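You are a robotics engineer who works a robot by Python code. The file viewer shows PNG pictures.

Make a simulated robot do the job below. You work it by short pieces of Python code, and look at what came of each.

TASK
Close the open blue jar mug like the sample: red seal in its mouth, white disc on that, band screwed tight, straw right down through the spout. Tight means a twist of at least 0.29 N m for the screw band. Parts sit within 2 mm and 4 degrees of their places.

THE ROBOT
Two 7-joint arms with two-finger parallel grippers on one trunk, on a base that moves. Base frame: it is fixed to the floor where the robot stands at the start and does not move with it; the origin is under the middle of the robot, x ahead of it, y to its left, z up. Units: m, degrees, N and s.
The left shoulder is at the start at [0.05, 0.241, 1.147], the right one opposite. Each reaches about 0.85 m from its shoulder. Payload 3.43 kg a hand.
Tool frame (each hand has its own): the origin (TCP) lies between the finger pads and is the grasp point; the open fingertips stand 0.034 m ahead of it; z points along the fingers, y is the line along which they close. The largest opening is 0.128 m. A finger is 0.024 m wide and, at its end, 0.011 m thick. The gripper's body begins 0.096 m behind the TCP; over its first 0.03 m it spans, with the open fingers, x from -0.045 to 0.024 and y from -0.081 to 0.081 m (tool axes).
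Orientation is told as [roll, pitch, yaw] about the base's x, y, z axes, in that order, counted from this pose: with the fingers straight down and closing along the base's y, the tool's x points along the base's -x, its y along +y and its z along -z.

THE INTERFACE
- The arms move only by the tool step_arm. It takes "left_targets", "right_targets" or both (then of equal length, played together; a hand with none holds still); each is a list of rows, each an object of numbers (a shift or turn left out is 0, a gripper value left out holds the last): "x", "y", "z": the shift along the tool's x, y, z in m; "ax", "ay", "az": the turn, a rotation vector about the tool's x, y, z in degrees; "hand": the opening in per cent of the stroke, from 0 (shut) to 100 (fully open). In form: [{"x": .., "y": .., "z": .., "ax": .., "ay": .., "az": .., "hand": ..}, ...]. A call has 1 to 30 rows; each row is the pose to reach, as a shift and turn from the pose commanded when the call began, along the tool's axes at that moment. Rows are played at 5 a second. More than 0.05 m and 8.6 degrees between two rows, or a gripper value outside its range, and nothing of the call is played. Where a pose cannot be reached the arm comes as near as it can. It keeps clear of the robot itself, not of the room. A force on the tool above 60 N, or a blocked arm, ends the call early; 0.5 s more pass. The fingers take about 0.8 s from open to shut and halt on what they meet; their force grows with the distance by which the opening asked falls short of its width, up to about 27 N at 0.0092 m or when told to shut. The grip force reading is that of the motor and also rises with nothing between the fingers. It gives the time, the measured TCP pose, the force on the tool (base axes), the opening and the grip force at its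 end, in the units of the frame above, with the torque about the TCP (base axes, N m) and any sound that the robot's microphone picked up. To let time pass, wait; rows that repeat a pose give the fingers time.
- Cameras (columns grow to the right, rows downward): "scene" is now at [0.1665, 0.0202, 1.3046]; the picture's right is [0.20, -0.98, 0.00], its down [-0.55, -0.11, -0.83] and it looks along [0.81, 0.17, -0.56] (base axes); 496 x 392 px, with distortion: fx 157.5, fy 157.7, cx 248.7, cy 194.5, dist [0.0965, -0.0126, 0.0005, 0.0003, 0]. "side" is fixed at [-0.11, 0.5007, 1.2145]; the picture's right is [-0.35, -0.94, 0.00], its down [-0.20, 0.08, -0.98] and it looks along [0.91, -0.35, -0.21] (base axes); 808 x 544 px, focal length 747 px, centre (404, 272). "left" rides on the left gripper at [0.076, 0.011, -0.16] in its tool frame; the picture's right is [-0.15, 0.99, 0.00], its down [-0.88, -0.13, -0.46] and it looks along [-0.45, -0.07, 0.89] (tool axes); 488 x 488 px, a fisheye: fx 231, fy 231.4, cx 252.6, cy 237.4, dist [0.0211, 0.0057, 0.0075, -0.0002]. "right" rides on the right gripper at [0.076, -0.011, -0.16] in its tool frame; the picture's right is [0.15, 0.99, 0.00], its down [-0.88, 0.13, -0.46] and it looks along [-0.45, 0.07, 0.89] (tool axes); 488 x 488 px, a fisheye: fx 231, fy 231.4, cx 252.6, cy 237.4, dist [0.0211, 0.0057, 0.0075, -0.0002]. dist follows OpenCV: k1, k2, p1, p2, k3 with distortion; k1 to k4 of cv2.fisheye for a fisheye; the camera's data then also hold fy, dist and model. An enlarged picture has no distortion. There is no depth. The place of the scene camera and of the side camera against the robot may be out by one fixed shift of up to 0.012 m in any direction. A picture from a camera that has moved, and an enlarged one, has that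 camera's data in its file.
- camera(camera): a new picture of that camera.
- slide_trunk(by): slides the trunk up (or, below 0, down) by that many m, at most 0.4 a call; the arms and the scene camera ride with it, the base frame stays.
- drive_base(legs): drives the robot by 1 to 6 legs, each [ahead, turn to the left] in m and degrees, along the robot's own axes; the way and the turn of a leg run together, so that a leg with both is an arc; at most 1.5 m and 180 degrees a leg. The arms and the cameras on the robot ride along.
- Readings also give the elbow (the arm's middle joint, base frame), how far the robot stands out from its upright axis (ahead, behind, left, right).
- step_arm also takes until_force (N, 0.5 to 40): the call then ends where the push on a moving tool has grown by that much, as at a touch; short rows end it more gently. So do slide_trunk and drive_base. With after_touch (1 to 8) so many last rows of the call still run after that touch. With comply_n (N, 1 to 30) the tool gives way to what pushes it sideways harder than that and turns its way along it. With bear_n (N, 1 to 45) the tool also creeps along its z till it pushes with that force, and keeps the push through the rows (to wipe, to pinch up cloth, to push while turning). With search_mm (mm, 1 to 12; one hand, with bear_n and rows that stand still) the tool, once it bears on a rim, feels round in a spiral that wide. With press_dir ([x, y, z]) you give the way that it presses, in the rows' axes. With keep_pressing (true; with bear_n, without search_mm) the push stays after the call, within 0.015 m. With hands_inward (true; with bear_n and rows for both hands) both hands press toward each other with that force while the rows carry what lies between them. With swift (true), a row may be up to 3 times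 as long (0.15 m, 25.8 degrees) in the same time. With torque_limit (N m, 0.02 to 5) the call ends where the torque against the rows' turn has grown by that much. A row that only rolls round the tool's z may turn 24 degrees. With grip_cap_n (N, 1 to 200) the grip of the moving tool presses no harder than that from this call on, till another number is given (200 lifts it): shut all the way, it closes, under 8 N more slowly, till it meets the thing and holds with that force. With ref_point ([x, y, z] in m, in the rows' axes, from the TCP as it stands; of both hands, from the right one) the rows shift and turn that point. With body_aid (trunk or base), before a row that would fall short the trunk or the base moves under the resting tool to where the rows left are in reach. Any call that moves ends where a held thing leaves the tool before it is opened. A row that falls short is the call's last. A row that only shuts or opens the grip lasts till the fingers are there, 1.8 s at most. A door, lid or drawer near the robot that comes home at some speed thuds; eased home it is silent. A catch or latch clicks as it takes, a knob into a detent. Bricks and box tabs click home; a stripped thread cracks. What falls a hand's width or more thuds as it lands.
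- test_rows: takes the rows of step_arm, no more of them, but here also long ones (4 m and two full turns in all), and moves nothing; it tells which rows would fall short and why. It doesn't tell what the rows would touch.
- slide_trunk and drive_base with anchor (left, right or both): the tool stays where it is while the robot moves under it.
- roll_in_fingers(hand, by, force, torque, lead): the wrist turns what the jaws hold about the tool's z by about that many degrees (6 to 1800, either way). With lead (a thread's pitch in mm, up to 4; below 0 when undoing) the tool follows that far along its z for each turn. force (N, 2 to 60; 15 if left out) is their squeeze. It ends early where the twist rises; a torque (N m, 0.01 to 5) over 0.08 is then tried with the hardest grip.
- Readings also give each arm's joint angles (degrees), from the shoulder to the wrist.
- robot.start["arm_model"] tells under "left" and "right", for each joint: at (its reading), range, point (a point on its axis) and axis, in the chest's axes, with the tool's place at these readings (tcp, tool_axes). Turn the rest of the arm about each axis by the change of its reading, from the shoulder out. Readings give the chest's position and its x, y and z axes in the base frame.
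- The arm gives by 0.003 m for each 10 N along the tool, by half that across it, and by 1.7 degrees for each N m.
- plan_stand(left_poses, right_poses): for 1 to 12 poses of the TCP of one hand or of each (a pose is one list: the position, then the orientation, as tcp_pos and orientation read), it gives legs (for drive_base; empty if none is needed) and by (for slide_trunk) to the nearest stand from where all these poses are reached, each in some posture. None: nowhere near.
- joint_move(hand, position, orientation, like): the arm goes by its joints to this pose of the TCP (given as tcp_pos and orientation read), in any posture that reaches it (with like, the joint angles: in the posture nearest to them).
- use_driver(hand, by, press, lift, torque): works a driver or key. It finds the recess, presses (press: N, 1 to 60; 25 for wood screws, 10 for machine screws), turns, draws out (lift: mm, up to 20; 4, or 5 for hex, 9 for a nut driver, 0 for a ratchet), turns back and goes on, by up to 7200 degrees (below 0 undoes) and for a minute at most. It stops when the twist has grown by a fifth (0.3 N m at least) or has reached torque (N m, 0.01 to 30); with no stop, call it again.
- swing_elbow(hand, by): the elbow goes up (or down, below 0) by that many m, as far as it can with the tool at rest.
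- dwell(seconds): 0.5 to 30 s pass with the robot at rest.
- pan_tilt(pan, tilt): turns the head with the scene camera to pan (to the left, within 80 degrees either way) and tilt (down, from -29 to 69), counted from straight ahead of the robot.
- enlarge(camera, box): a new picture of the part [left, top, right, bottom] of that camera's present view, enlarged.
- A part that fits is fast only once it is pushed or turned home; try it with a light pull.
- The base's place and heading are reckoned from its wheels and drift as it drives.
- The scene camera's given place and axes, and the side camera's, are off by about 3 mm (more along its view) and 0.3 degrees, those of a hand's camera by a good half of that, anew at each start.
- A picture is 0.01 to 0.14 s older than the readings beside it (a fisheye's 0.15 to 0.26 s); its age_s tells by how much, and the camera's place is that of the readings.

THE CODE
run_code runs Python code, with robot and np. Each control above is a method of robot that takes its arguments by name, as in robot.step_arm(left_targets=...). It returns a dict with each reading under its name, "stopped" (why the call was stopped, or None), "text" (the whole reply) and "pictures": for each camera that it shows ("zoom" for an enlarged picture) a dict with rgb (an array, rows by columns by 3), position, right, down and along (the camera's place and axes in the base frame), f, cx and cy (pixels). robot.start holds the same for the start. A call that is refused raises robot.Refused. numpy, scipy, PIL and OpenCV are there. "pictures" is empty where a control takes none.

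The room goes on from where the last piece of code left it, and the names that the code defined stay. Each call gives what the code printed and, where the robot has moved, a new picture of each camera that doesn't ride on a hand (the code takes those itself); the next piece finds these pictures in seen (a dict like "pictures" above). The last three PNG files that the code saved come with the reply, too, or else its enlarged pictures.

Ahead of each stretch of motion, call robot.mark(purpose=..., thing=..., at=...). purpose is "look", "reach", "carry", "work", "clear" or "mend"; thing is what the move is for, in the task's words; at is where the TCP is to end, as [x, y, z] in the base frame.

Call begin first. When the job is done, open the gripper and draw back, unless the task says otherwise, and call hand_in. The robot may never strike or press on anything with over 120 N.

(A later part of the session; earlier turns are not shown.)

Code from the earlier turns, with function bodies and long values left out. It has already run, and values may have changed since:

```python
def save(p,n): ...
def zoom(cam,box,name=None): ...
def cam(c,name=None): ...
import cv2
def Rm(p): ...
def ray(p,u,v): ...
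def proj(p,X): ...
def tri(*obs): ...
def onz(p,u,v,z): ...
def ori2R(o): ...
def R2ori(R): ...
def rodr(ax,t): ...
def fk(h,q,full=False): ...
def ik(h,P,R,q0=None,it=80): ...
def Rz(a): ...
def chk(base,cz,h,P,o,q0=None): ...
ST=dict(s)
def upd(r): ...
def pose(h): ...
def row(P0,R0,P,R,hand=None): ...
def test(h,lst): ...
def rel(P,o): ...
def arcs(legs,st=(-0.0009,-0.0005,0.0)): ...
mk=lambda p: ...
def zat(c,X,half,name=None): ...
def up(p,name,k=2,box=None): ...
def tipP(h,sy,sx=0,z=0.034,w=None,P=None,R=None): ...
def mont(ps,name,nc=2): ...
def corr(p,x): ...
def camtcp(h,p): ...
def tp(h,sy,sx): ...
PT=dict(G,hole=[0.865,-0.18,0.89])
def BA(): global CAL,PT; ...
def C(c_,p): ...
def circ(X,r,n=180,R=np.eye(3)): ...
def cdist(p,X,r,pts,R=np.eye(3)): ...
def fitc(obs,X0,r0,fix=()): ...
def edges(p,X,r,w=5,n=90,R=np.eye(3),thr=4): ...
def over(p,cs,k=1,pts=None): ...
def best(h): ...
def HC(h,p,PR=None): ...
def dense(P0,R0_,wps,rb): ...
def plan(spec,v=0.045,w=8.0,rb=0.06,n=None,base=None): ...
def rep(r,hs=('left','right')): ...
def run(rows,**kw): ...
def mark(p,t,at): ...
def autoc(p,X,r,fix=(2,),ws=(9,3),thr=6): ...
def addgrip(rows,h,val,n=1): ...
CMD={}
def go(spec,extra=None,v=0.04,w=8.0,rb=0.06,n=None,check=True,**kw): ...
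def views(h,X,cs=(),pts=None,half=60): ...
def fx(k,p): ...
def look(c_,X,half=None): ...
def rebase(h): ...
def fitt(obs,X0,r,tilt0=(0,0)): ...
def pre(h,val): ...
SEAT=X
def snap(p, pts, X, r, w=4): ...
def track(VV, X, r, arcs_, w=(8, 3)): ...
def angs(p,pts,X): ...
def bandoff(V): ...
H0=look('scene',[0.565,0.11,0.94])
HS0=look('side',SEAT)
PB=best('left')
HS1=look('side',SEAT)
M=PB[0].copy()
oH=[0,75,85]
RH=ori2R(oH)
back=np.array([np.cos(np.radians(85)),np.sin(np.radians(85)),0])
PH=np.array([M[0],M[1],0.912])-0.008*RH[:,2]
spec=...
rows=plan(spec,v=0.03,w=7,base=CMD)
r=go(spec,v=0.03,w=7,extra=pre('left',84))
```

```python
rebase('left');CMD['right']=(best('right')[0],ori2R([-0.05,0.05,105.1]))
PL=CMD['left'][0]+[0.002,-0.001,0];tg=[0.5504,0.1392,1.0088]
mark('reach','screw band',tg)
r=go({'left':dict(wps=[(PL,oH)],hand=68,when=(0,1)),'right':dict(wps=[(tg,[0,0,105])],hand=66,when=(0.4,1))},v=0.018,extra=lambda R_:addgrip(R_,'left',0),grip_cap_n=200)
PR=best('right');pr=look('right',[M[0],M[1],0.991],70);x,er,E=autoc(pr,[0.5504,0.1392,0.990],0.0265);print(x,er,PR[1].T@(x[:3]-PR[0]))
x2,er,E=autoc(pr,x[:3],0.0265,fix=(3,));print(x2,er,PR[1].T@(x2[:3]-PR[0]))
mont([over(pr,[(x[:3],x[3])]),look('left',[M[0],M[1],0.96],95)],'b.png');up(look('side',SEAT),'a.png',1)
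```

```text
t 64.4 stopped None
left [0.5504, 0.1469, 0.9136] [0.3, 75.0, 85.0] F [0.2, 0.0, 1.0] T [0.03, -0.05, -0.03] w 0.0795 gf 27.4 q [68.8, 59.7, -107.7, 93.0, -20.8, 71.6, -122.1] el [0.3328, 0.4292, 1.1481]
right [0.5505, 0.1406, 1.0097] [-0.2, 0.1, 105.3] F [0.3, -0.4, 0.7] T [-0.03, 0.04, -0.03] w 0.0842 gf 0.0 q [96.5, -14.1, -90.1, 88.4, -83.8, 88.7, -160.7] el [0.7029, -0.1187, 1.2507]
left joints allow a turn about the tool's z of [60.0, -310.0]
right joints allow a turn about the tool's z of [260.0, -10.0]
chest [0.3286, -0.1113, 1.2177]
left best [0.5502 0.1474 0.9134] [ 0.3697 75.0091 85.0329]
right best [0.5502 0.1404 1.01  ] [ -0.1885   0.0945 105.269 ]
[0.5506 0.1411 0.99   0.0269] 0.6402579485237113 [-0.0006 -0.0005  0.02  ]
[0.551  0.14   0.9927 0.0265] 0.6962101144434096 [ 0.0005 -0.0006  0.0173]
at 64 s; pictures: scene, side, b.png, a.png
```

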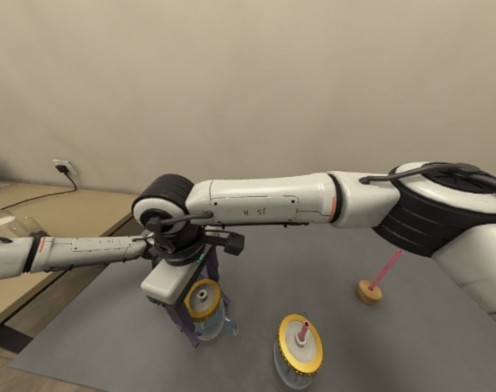

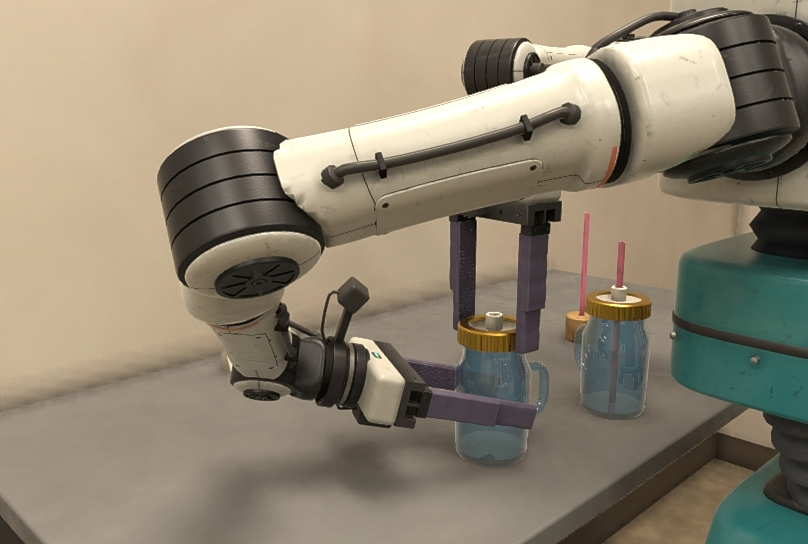

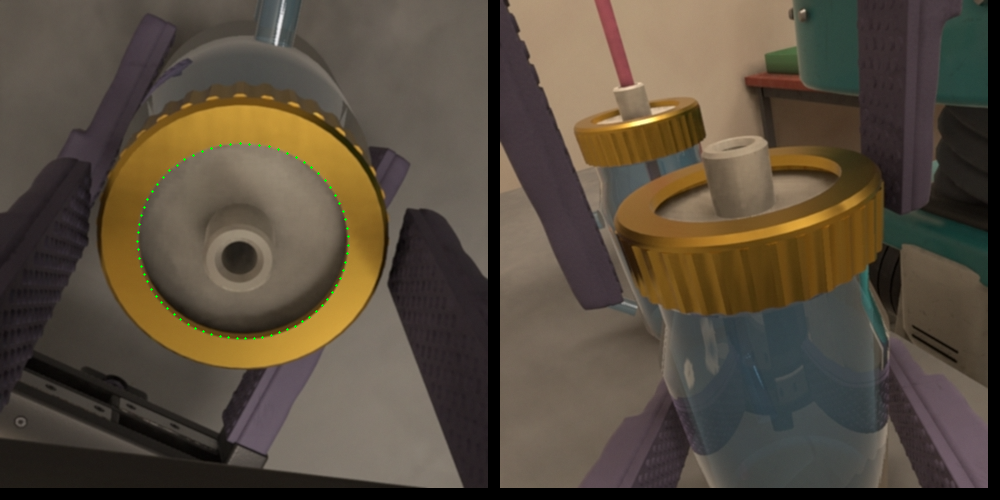

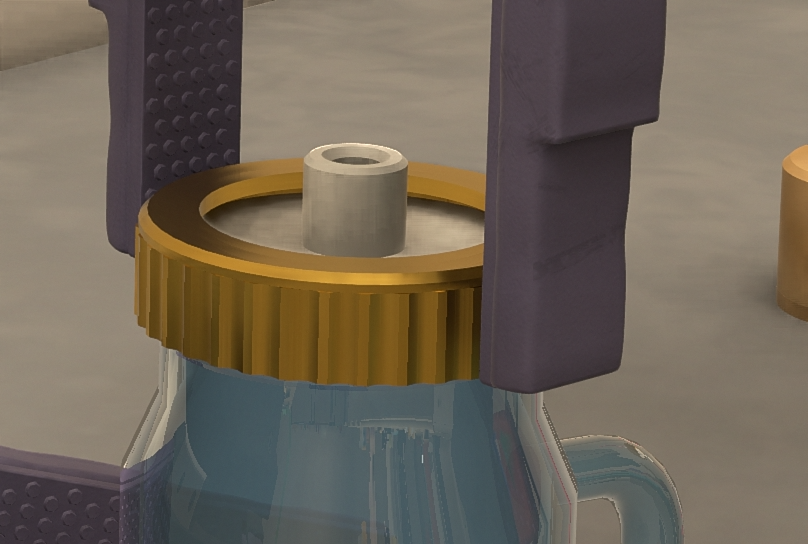

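```python
mark('work','screw band',[0.5503,0.1404,1.008])
r=run({'right_targets':[{'hand':0.}]},grip_cap_n=200)
an=[4,12]+list(range(22,131,12));an+=list(range(an[-1]+7,245,7));print(len(an),an)
r=run({'right_targets':[{'az':float(a_)} for a_ in an]},bear_n=5,torque_limit=0.25);rep(r,['left'])
mont([look('right',SEAT,70),look('left',[M[0],M[1],0.96],95)],'b.png');up(look('side',SEAT),'a.png',1)
```

```text
t 65.6 stopped None
right [0.5506, 0.1405, 1.0097] [-0.2, 0.1, 105.3] F [2.0, 0.6, 0.6] T [0.1, -0.17, 0.01] w 0.0738 gf 27.3 q [96.5, -14.1, -90.1, 88.4, -83.8, 88.7, -160.6] el [0.7029, -0.1187, 1.2507]
left_mean force [-0.61, -0.11, 0.36]
right_mean force [1.11, 0.64, -0.04]
right joints allow a turn about the tool's z of [260.0, -10.0]
chest [0.3286, -0.1112, 1.2177]
28 [4, 12, 22, 34, 46, 58, 70, 82, 94, 106, 118, 130, 137, 144, 151, 158, 165, 172, 179, 186, 193, 200, 207, 214, 221, 228, 235, 242]
t 71.7 stopped None
right [0.5505, 0.1401, 1.0072] [-0.1, 0.0, -136.8] F [0.9, -1.9, 5.0] T [0.05, 0.09, 0.04] w 0.0738 gf 27.0 q [108.1, -14.8, -99.7, 88.6, -71.6, 76.5, 78.7] el [0.6887, -0.1204, 1.3092]
right joints allow a turn about the tool's z of [50.0, -250.0]
chest [0.3284, -0.1114, 1.2177]
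t 71.7 stopped None
left [0.55, 0.1468, 0.9136] [0.2, 75.0, 84.8] F [-1.8, -0.2, 0.4] T [-0.09, -0.07, 0.0] w 0.0795 gf 26.9 q [68.8, 59.7, -107.7, 93.0, -20.8, 71.7, -122.2] el [0.3328, 0.4292, 1.1481]
right joints allow a turn about the tool's z of [50.0, -250.0]
chest [0.3284, -0.1114, 1.2177]
at 72 s; pictures: scene, side, b.png, a.png
```

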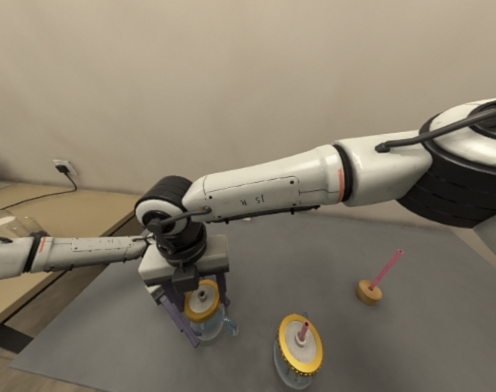

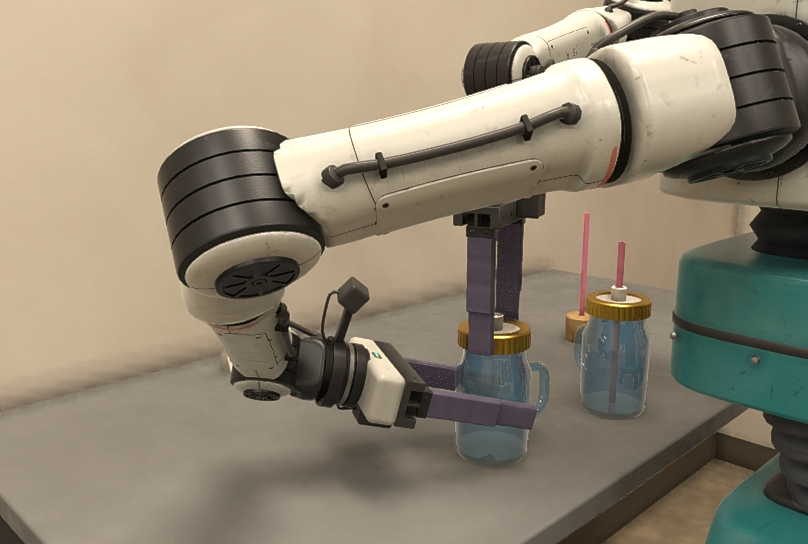

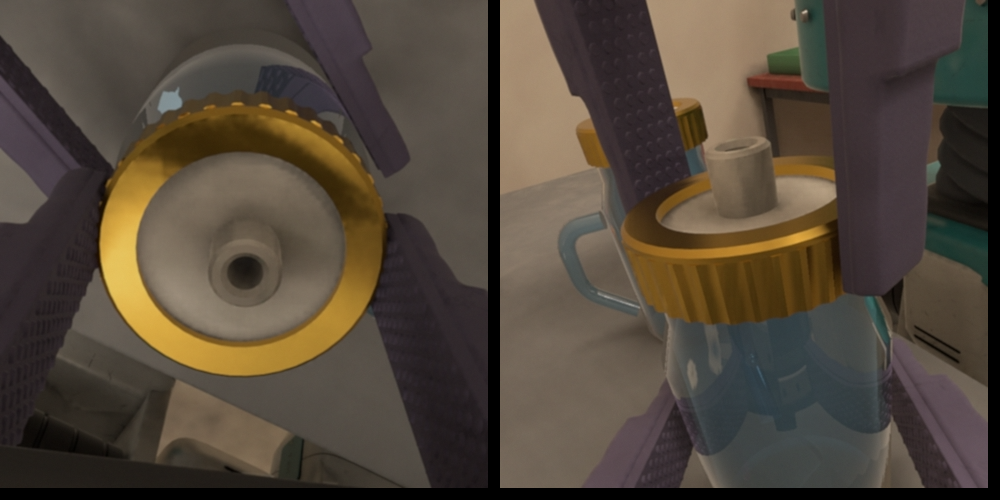

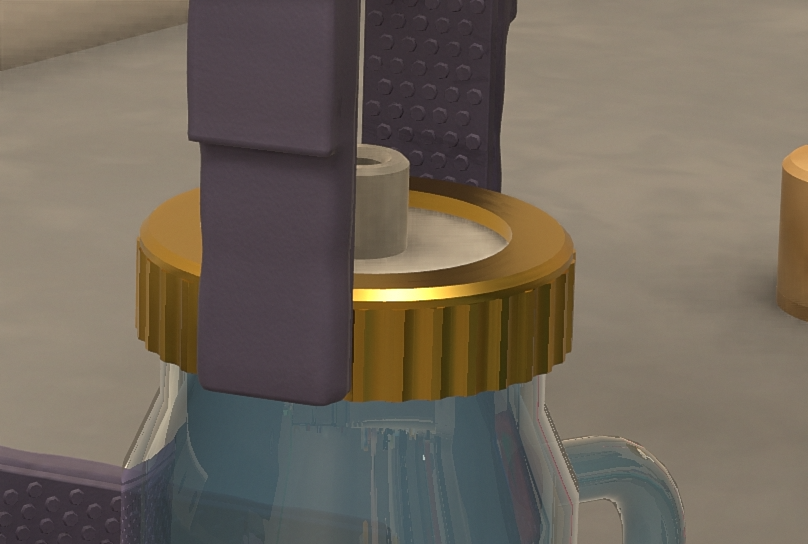

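```python
rows={'right_targets':[{'az':float(a_)} for a_ in np.arange(3,49,3)]}
print(robot.test_rows(**rows)['text'])
r=run(rows,bear_n=5,torque_limit=0.36);rep(r,['left'])
mont([look('right',SEAT,70),look('left',[M[0],M[1],0.96],95)],'b.png');up(look('side',SEAT),'a.png',1)
```

```text
every row is in reach
t 74.8 stopped stopped in row 13 (right hand): the torque grew by the amount asked; the commanded pose is now the measured one
right [0.5491, 0.1409, 1.0064] [-0.2, 0.0, -172.0] F [1.1, -0.2, 0.0] T [0.01, 0.01, -0.25] w 0.0736 gf 26.2 q [111.4, -15.4, -102.2, 88.9, -68.1, 73.3, 113.0] el [0.6831, -0.1176, 1.321]
right joints allow a turn about the tool's z of [30.0, -280.0]
stopped in row 13 (right hand) the torque grew by the amount asked; the commanded pose is now the measured one
chest [0.3288, -0.1105, 1.2173]
t 74.8 stopped stopped in row 13 (right hand): the torque grew by the amount asked; the commanded pose is now the measured one
left [0.5501, 0.1467, 0.9136] [0.2, 74.9, 84.6] F [-1.5, -0.3, -0.6] T [0.03, 0.01, 0.19] w 0.0795 gf 27.1 q [68.9, 59.6, -107.7, 92.9, -20.9, 71.8, -122.1] el [0.3342, 0.4308, 1.1494]
right joints allow a turn about the tool's z of [30.0, -280.0]
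stopped in row 13 (right hand) the torque grew by the amount asked; the commanded pose is now the measured one
chest [0.3288, -0.1105, 1.2173]
at 75 s; pictures: scene, side, b.png, a.png
```

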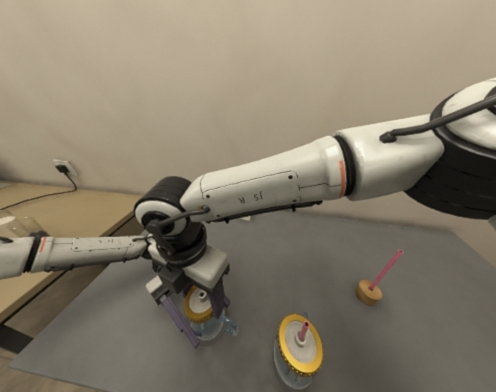

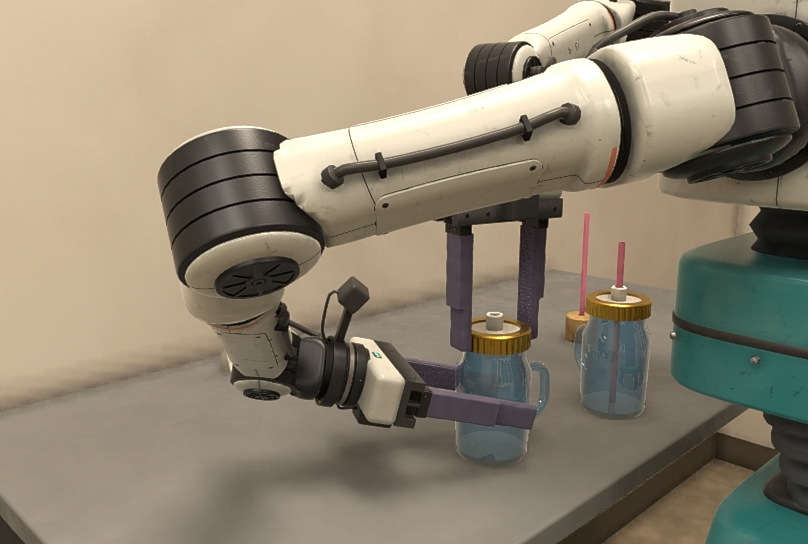

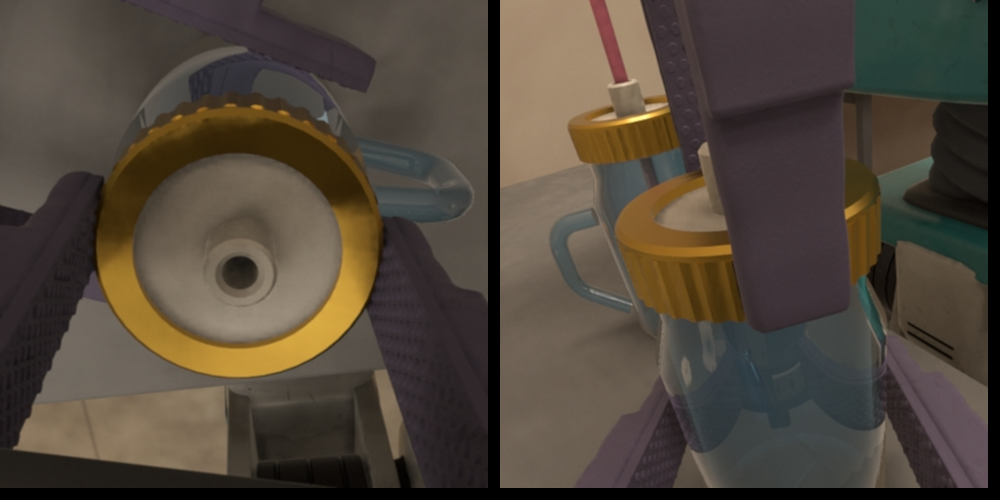

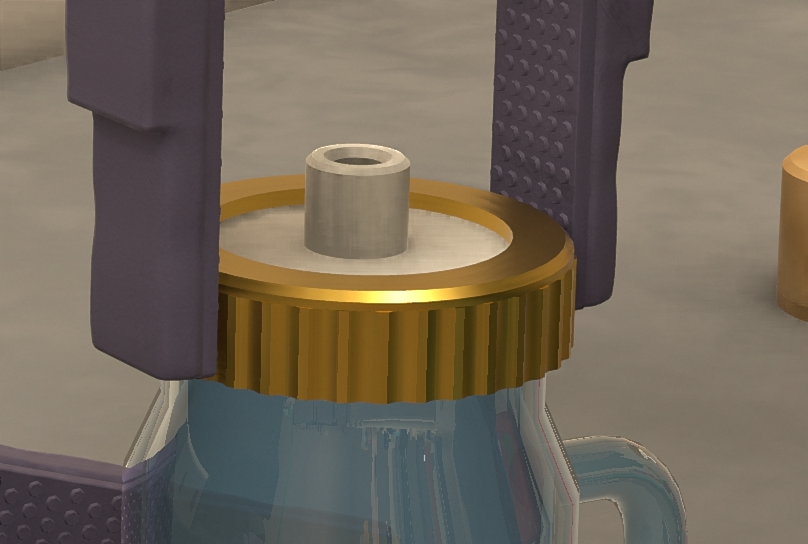

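```python
for i,st in enumerate([2.5,1.5,1.5,1.5,1.5]):
    r=run({'right_targets':[{'az':st/2},{'az':st}]});print('   left T',r['left_wrist_torque'],r['left_orientation'])
    if r['right_wrist_torque'][2]>0.40 or r['stopped']: break
print(r['text'][-400:])
```

```text
t 75.6 stopped None
right [0.5489, 0.1411, 1.0064] [-0.1, -0.2, -173.5] F [-1.6, -1.5, 0.6] T [0.06, 0.04, 0.44] w 0.0736 gf 26.3 q [111.5, -15.4, -102.3, 88.8, -68.0, 73.1, 114.2] el [0.6834, -0.1169, 1.3213]
right joints allow a turn about the tool's z of [20.0, -290.0]
chest [0.3287, -0.1104, 1.2174]
   left T [-0.15, 0.0, -0.42] [0.4, 75.0, 83.6]
0, 73.1, 114.2]
right_elbow: [0.6834, -0.1169, 1.3213]
right joints allow a turn about the tool's z of: [20.0, -290.0]
trunk travel left (down, up): [-0.389, 0.012]
robot x, y, heading: [0.327, -0.1136, 22.2]
stands out: [0.469, 0.28, 0.563, 0.303]
chest position: [0.3287, -0.1104, 1.2174]
chest axes: [[0.9263, 0.3768, 0.0], [-0.3768, 0.9263, -0.0001], [0.0, 0.0, 1.0]]
head pan, tilt: [11.8, 33.9]
at 76 s; pictures: scene, side
```

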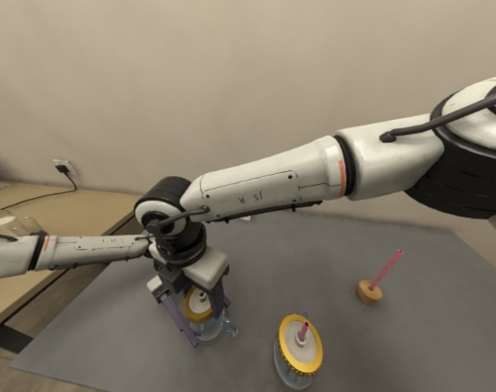

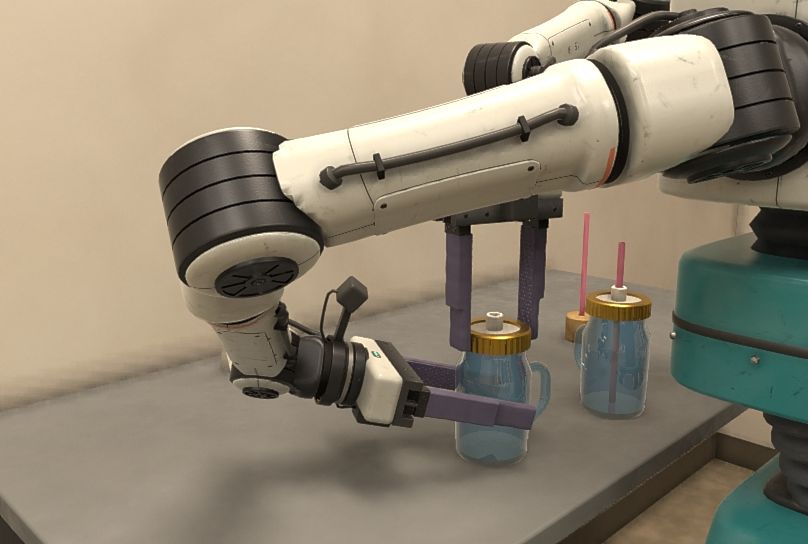

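```python
oT=[0,20,-125];RT=ori2R(oT);SW=PT['straw']
cross=SW-[0,0,0.021];PG=cross-0.015*RT[:,2]
CMD['right']=(best('right')[0],ori2R([-0.15,-0.05,-174.2]));P=CMD['right'][0]
off=PG-SW
print(test('right',[(P+[0,0,0.1],[0,0,-170]),(PG+[0,0,0.07],oT),(PG,oT),(PG+[0,0,0.16],oT),(np.array([0.55,0.14,1.218])+off,oT),(np.array([0.55,0.14,1.05])+off,oT)]))
spec={'right':dict(wps=[([P[0],P[1],1.085],[0,0,-172]),([0.68,0.02,1.135],[0,10,-150]),(PG+[0,0,0.085],oT),(PG,oT)],hand=28,when=(0.25,0.7))}
mark('reach','straw',PG)
def pre2(R_):
    for q in R_['right_targets']:
        if 'hand' in q: q['hand']=float(28+(q['hand']-28)*(70-28)/(57.5-28))
    R_['right_targets'].insert(0,{'hand':70.});return R_
rows=pre2(plan(spec,v=0.04,rb=0.045,base=CMD));print([round(q.get('hand',-1)) for q in rows['right_targets']],robot.test_rows(**rows)['text'])
```

```text
every row is in reach
[70, -1, -1, -1, -1, 67, 61, 55, 48, 42, 36, 30, 28, 28, 28, 28, 28, 28] every row is in reach
at 76 s; pictures: scene, side
```

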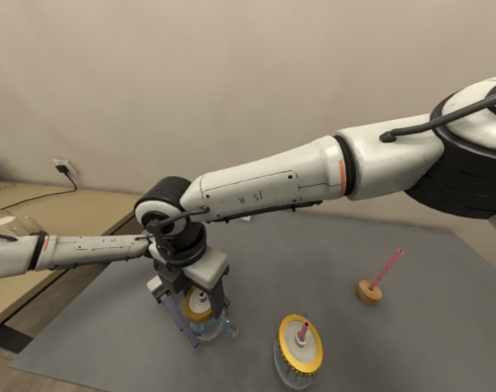

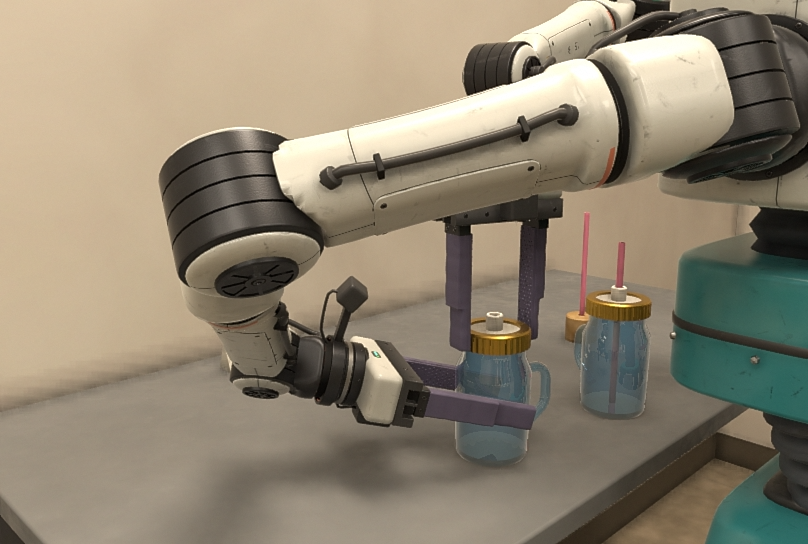

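```python
mark('clear','screw band',[P[0],P[1],1.085])
run({'right_targets':[{'hand':70.}]})
mark('reach','straw',PG)
r=go(spec,v=0.04,rb=0.045);rep(r,['left'])
PR=best('right');tips=[tipP('right',sy,sx*0.96,P=PR[0],R=PR[1],w=ST['right_grip_width']+0.0015) for sy in(-1,1) for sx in(-1,1)]
pr=look('right',SW,50);ps=look('side',SW);pc=look('scene',SW-[0,0,0.01])
up(over(pr,[(SW,0.004)],2,tips),'a.png',1);up(over(ps,[(SW,0.004)],1,tips),'b.png',1);up(over(pc,[(SW,0.004)],2,tips),'c.png',1)
```

```text
t 76.4 stopped None
right [0.5493, 0.1412, 1.0066] [-0.3, -0.1, -174.3] F [-1.1, 0.2, 0.1] T [-0.01, -0.03, -0.03] w 0.0896 gf 0.0 q [111.5, -15.4, -102.4, 88.8, -67.9, 73.1, 115.1] el [0.6797, -0.1166, 1.3224]
left_mean force [0.4, 0.3, 0.21]
right_mean force [-0.26, -0.03, -0.17]
right joints allow a turn about the tool's z of [20.0, -290.0]
chest [0.3287, -0.1104, 1.2174]
t 80.2 stopped None
right [0.8519, -0.1868, 1.0475] [-0.2, 19.8, -125.2] F [0.3, 0.0, 0.9] T [-0.01, 0.0, -0.01] w 0.0348 gf 0.1 q [105.7, 69.0, -98.2, 117.9, -87.3, 74.0, 16.7] el [0.6897, -0.5328, 1.2514]
right joints allow a turn about the tool's z of [150.0, -190.0]
chest [0.3287, -0.1105, 1.2178]
right best [ 0.8508 -0.1873  1.0474] [  -0.2984   19.8248 -125.2707]
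t 80.2 stopped None
left [0.55, 0.1469, 0.9136] [0.2, 74.8, 84.3] F [1.2, 0.6, 0.4] T [-0.04, 0.04, 0.01] w 0.0795 gf 26.9 q [68.9, 59.3, -107.7, 92.5, -21.0, 72.2, -122.2] el [0.3357, 0.43, 1.1524]
right joints allow a turn about the tool's z of [150.0, -190.0]
chest [0.3287, -0.1105, 1.2178]
at 80 s; pictures: scene, side, a.png, b.png, c.png
```

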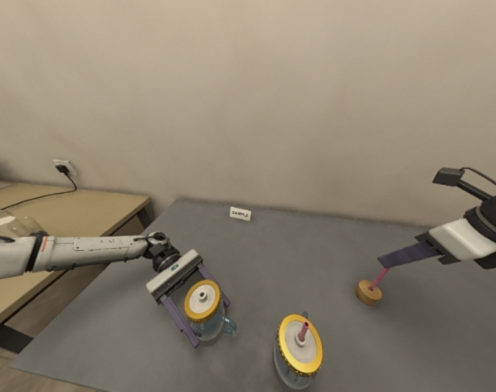

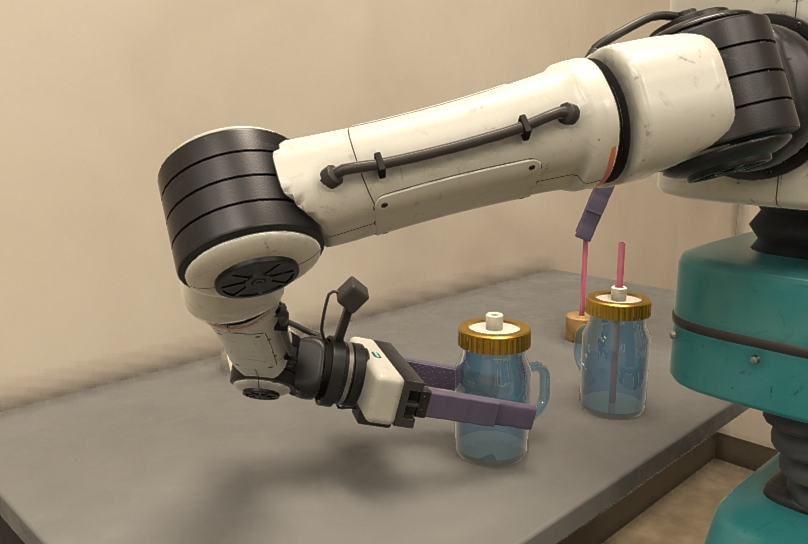

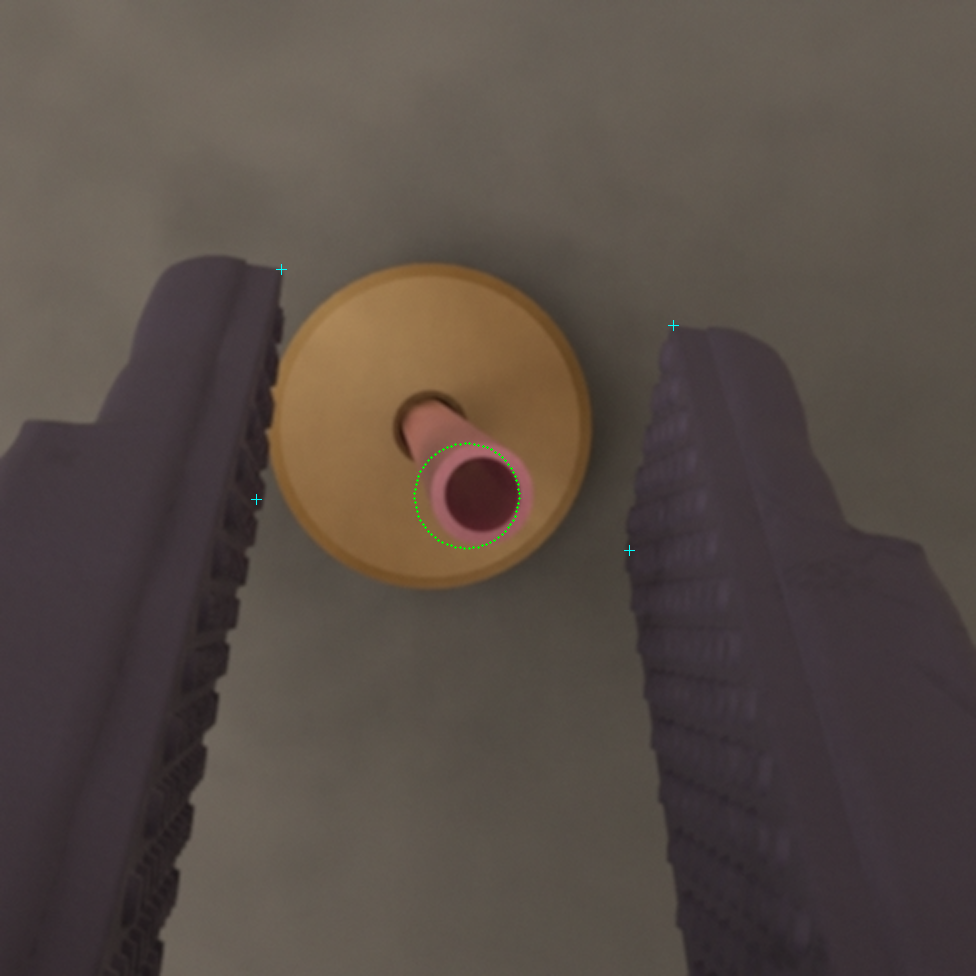

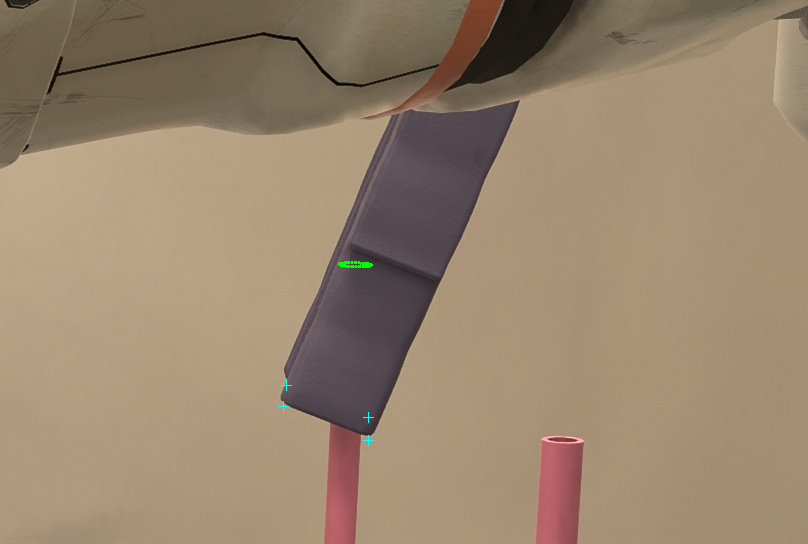

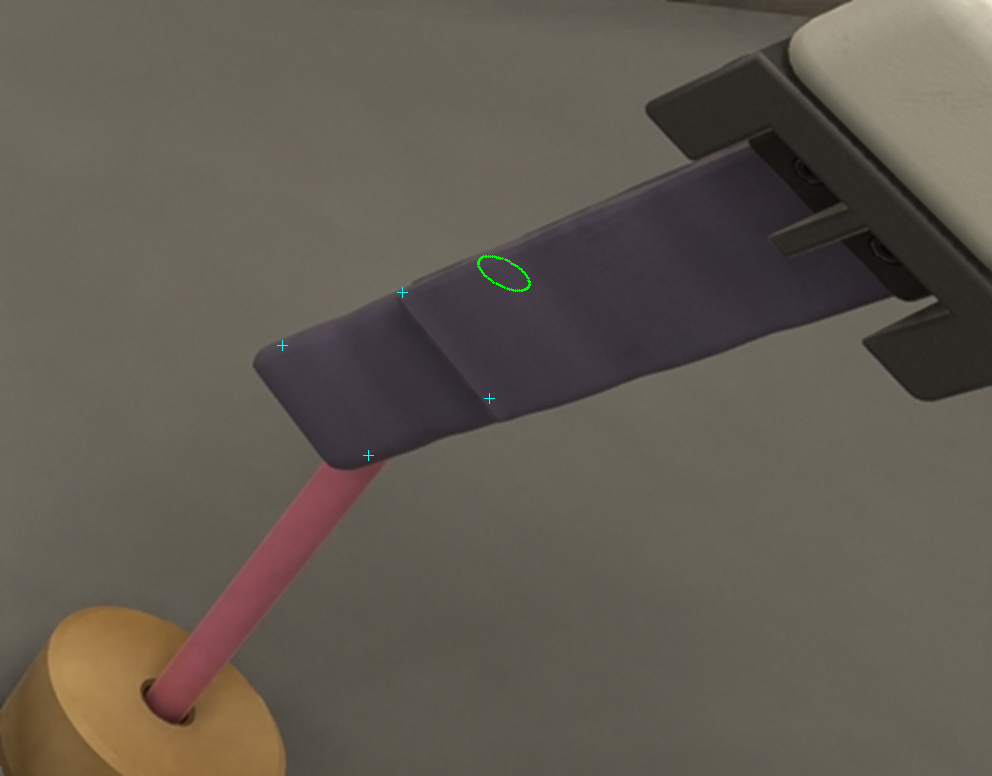

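```python
top=onz(pr,240.5,247,1.053);dy=float((PR[1].T@(top-PR[0]))[1]);print(top,dy,onz(pr,215,213,0.89))
SPs=look('side',SEAT);SPc=look('scene',SEAT+[0,0,0.018]);SPl=look('left',SEAT+[0,0,0.03],50)
mark('reach','straw',PG)
r=run({'right_targets':[{'y':dy,'hand':18.},{'y':dy,'hand':0.}]},grip_cap_n=15)
if 0.005<r['right_grip_width']<0.01:
    CMD['right']=(best('right')[0],best('right')[1]);P,RC=CMD['right']
    off=P-np.array([top[0],top[1],0.853]);print('off',off)
    E_=np.array([0.5498,0.1408,1.003+0.016])+off
    mark('carry','straw',np.array([0.5498,0.1408,0.857])+off)
    r=go({'right':dict(wps=[(P+[0,0,0.115],RC),(P*0.55+E_*0.45+[0,0,0.095],RC),(E_+[0,0,0.004],oT),(E_,oT)])},v=0.035,rb=0.06)
    if r:
        X0=np.array([0.55,0.14,1.012])
        W=dict(side=look('side',X0),left=look('left',X0,50),scene=look('scene',X0),right=look('right',X0))
        up(W['side'],'a.png',1);mont([W['left'],W['scene'],W['right'],cam('left')],'b.png')
```

```text
[ 0.855  -0.1824  1.053 ] 0.0006862223294619078 [ 0.8552 -0.1825  0.89  ]
t 81.8 stopped None
right [0.8521, -0.1876, 1.0475] [-0.2, 19.8, -125.2] F [0.9, -0.7, -0.2] T [-0.02, 0.0, -0.02] w 0.0069 gf 13.3 q [105.6, 68.9, -98.1, 117.7, -87.3, 74.1, 16.6] el [0.6916, -0.5285, 1.2495]
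right joints allow a turn about the tool's z of [150.0, -180.0]
chest [0.3287, -0.1104, 1.2178]
off [-0.0036 -0.005   0.1943]
t 85.8 stopped None
right [0.5453, 0.135, 1.2102] [0.3, 20.1, -124.7] F [0.2, -0.5, 0.2] T [0.01, 0.01, 0.0] w 0.0069 gf 13.7 q [133.0, -5.2, -83.4, 94.9, -66.2, 81.2, 70.7] el [0.6541, -0.1865, 1.4287]
right joints allow a turn about the tool's z of [50.0, -240.0]
chest [0.3288, -0.1105, 1.2178]
right best [0.545  0.1352 1.2099] [   0.241    20.0595 -124.7658]
at 86 s; pictures: scene, side, a.png, b.png
```

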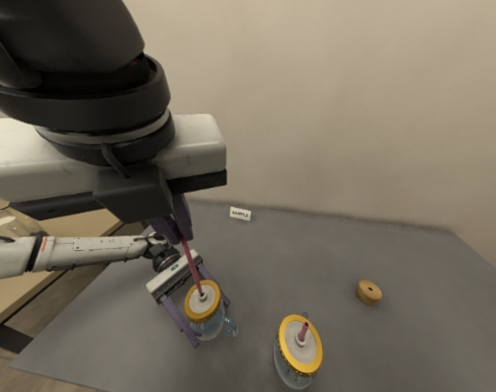

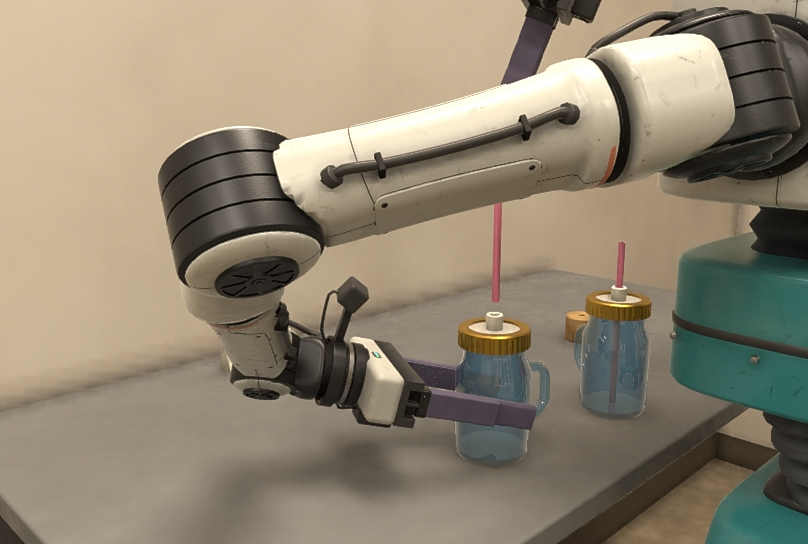

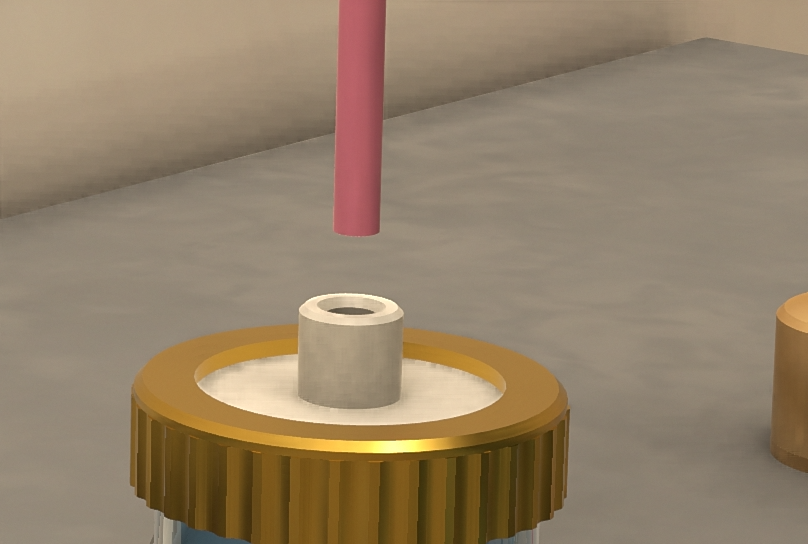

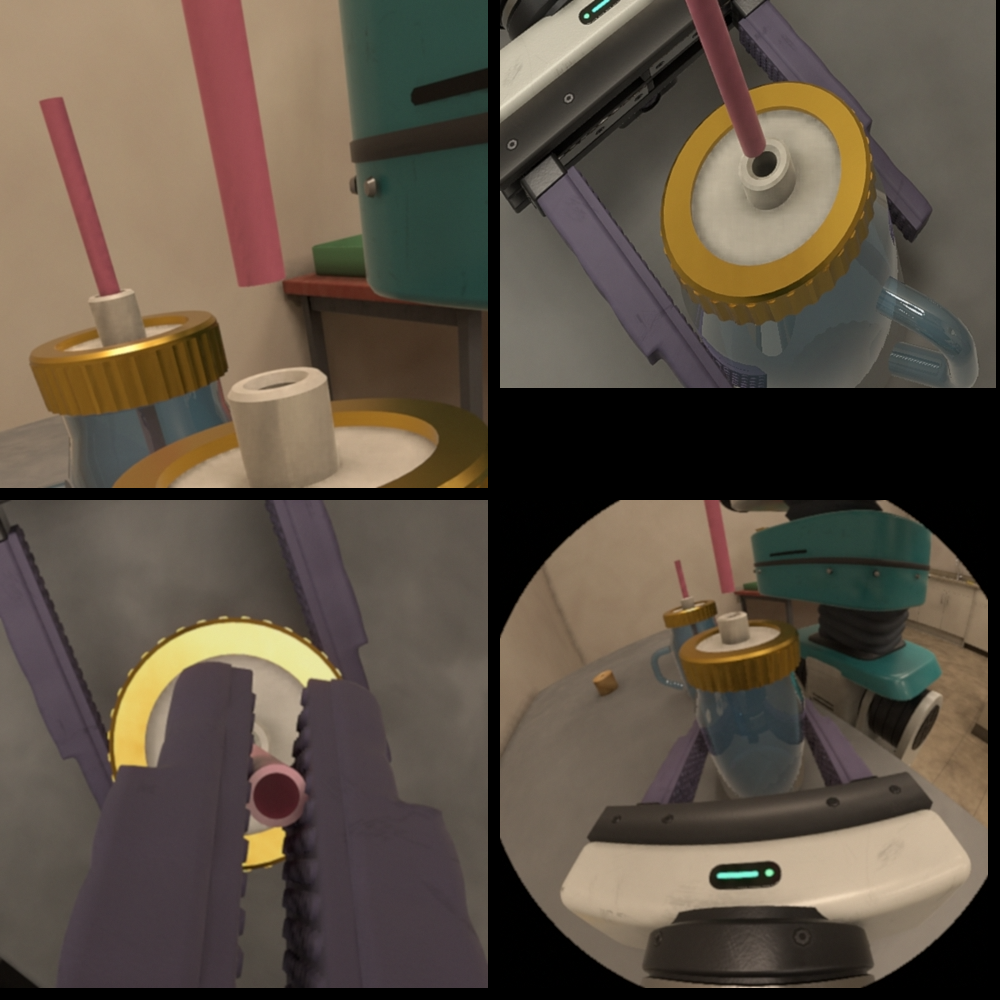

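```python
def strawline(p,X):
    im=p['rgb'].astype(float);m=((im[...,0]>1.55*im[...,1])&(im[...,2]>im[...,1]*0.98)&(im[...,0]>100)).astype(np.uint8)
    n,lab=cv2.connectedComponents(cv2.morphologyEx(m,cv2.MORPH_OPEN,np.ones((5,5),np.uint8)));u,v=proj(p,X)[0];l=lab[int(v),int(u)];assert l>0
    mm=lab==l;wd=mm.sum(1);w0=np.median(wd[wd>0]);vs=np.where(wd>0)[0];full=[v for v in vs if abs(wd[v]-w0)<0.13*w0 and v<vs.max()-12]
    cs=np.array([np.where(mm[v])[0].mean() for v in full]);k=np.polyfit(full,cs,1)
    vb=max(v for v in vs if mm[v,int(np.polyval(k,v))]);return k,min(full),vb
def strawoff(W):
    N=[];D=[];tipz=[]
    sp=tri((W['side'],351.5,304),(W['left'],278,380.5))[0]
    for k,uv in(('side',(351.5,304)),('left',(278,380.5))):
        kk,v0,v1=strawline(W[k],[0.55,0.14,1.035]);o,d0=ray(W[k],np.polyval(kk,v0),v0);_,d1=ray(W[k],np.polyval(kk,v1),v1)
        n=np.cross(d0,d1);n/=np.linalg.norm(n);_,ds=ray(W[k],*uv);spk=o+ds*((sp-o)@ds);N.append(n);D.append(n@(o-spk));tipz.append((o+d1*((sp-o)@d1))[2]-spk[2])
    ax=np.cross(*N);ax/=ax[2];dd=np.linalg.solve(np.array(N)[:,:2],D)
    print('spout',sp,'straw axis at spout level off by',dd,'axis',ax,'tip above',tipz);return dd,ax,tipz
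dd,ax,tz=strawoff(W)
P,RC=CMD['right'];P=P+[-dd[0]*0.3,-dd[1]*0.3,-0.010]
r=go({'right':dict(wps=[(P,RC)])},v=0.006)
W=dict(side=look('side',X0),left=look('left',X0,50));dd,ax,tz=strawoff(W);mont([W['side'],W['left']],'a.png',1)
```

```text
spout [0.5503 0.1396 1.0028] straw axis at spout level off by [-0.0004 -0.0002] axis [-0.0041  0.0021  1.    ] tip above [np.float64(0.011583994379954943), np.float64(0.01400817054740533)]
t 86.9 stopped None
right [0.5457, 0.1354, 1.2002] [0.2, 20.1, -124.6] F [-0.2, -0.2, -1.7] T [0.0, -0.02, 0.0] w 0.0069 gf 13.9 q [132.4, -5.2, -84.2, 96.3, -67.0, 80.0, 71.6] el [0.6582, -0.1855, 1.4283]
right joints allow a turn about the tool's z of [60.0, -240.0]
chest [0.3287, -0.1105, 1.2178]
right best [0.5457 0.1351 1.2001] [   0.2421   20.0819 -124.6362]
spout [0.5503 0.1396 1.0028] straw axis at spout level off by [-0.0013 -0.0001] axis [-0.0019  0.0008  1.    ] tip above [np.float64(0.0025308878752883235), np.float64(0.004167713426171282)]
at 87 s; pictures: scene, side, a.png
```

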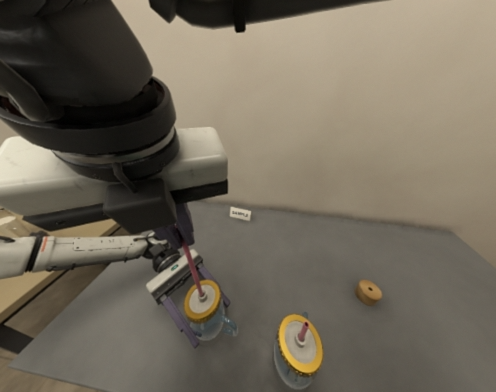

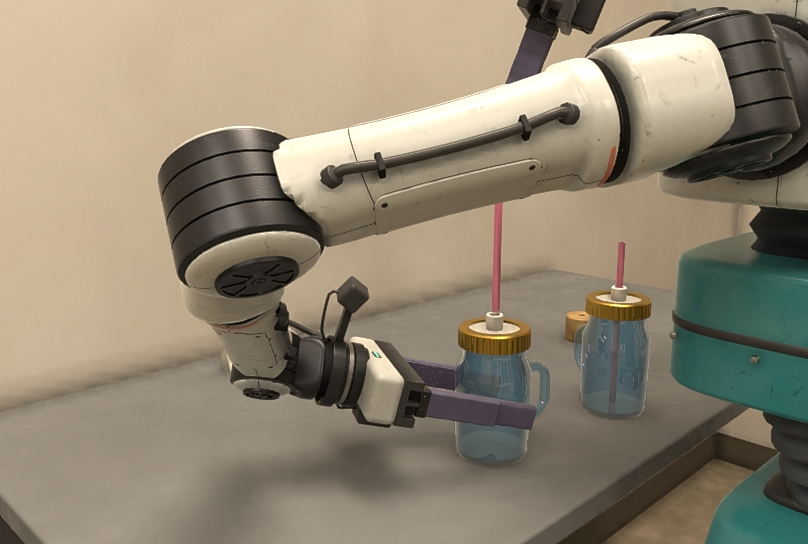

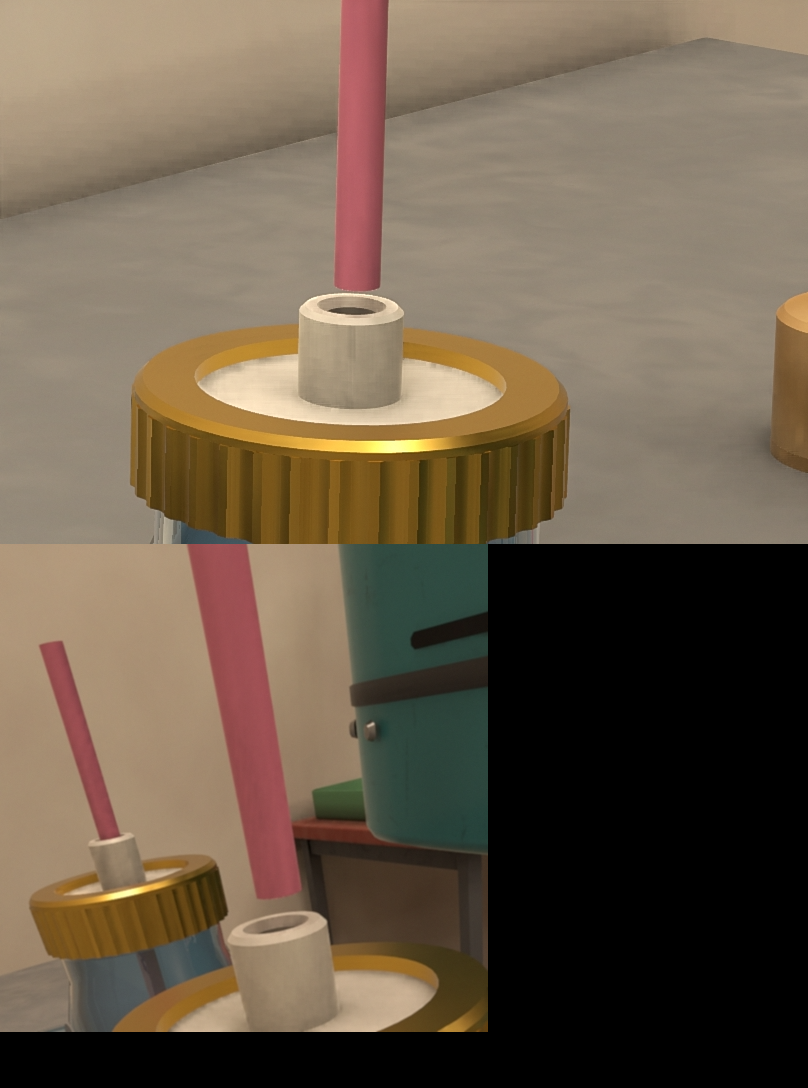

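```python
P,RC=CMD['right'];sh=np.array([0.001,0.0001,0]);PTOP=P+sh
mark('carry','straw',PTOP-[0,0,0.153])
r=go({'right':dict(wps=[(P+sh-[0,0,0.001],RC),(P+sh-[0,0,0.030],RC)])},v=0.004,rb=0.0005,until_force=5)
W=dict(side=look('side',X0-[0,0,0.025]),left=look('left',X0,50));mont([W['side'],W['left']],'a.png',1)
```

```text
t 89.3 stopped None
right [0.5468, 0.135, 1.1713] [0.2, 20.1, -124.6] F [0.1, -0.5, -0.2] T [0.0, 0.02, 0.0] w 0.0069 gf 13.3 q [130.6, -5.6, -86.7, 99.6, -69.7, 76.8, 74.2] el [0.6624, -0.183, 1.4162]
right joints allow a turn about the tool's z of [100.0, -250.0]
chest [0.3288, -0.1104, 1.2178]
right best [0.5458 0.1351 1.1716] [   0.2386   20.1292 -124.6729]
at 89 s; pictures: scene, side, a.png
```

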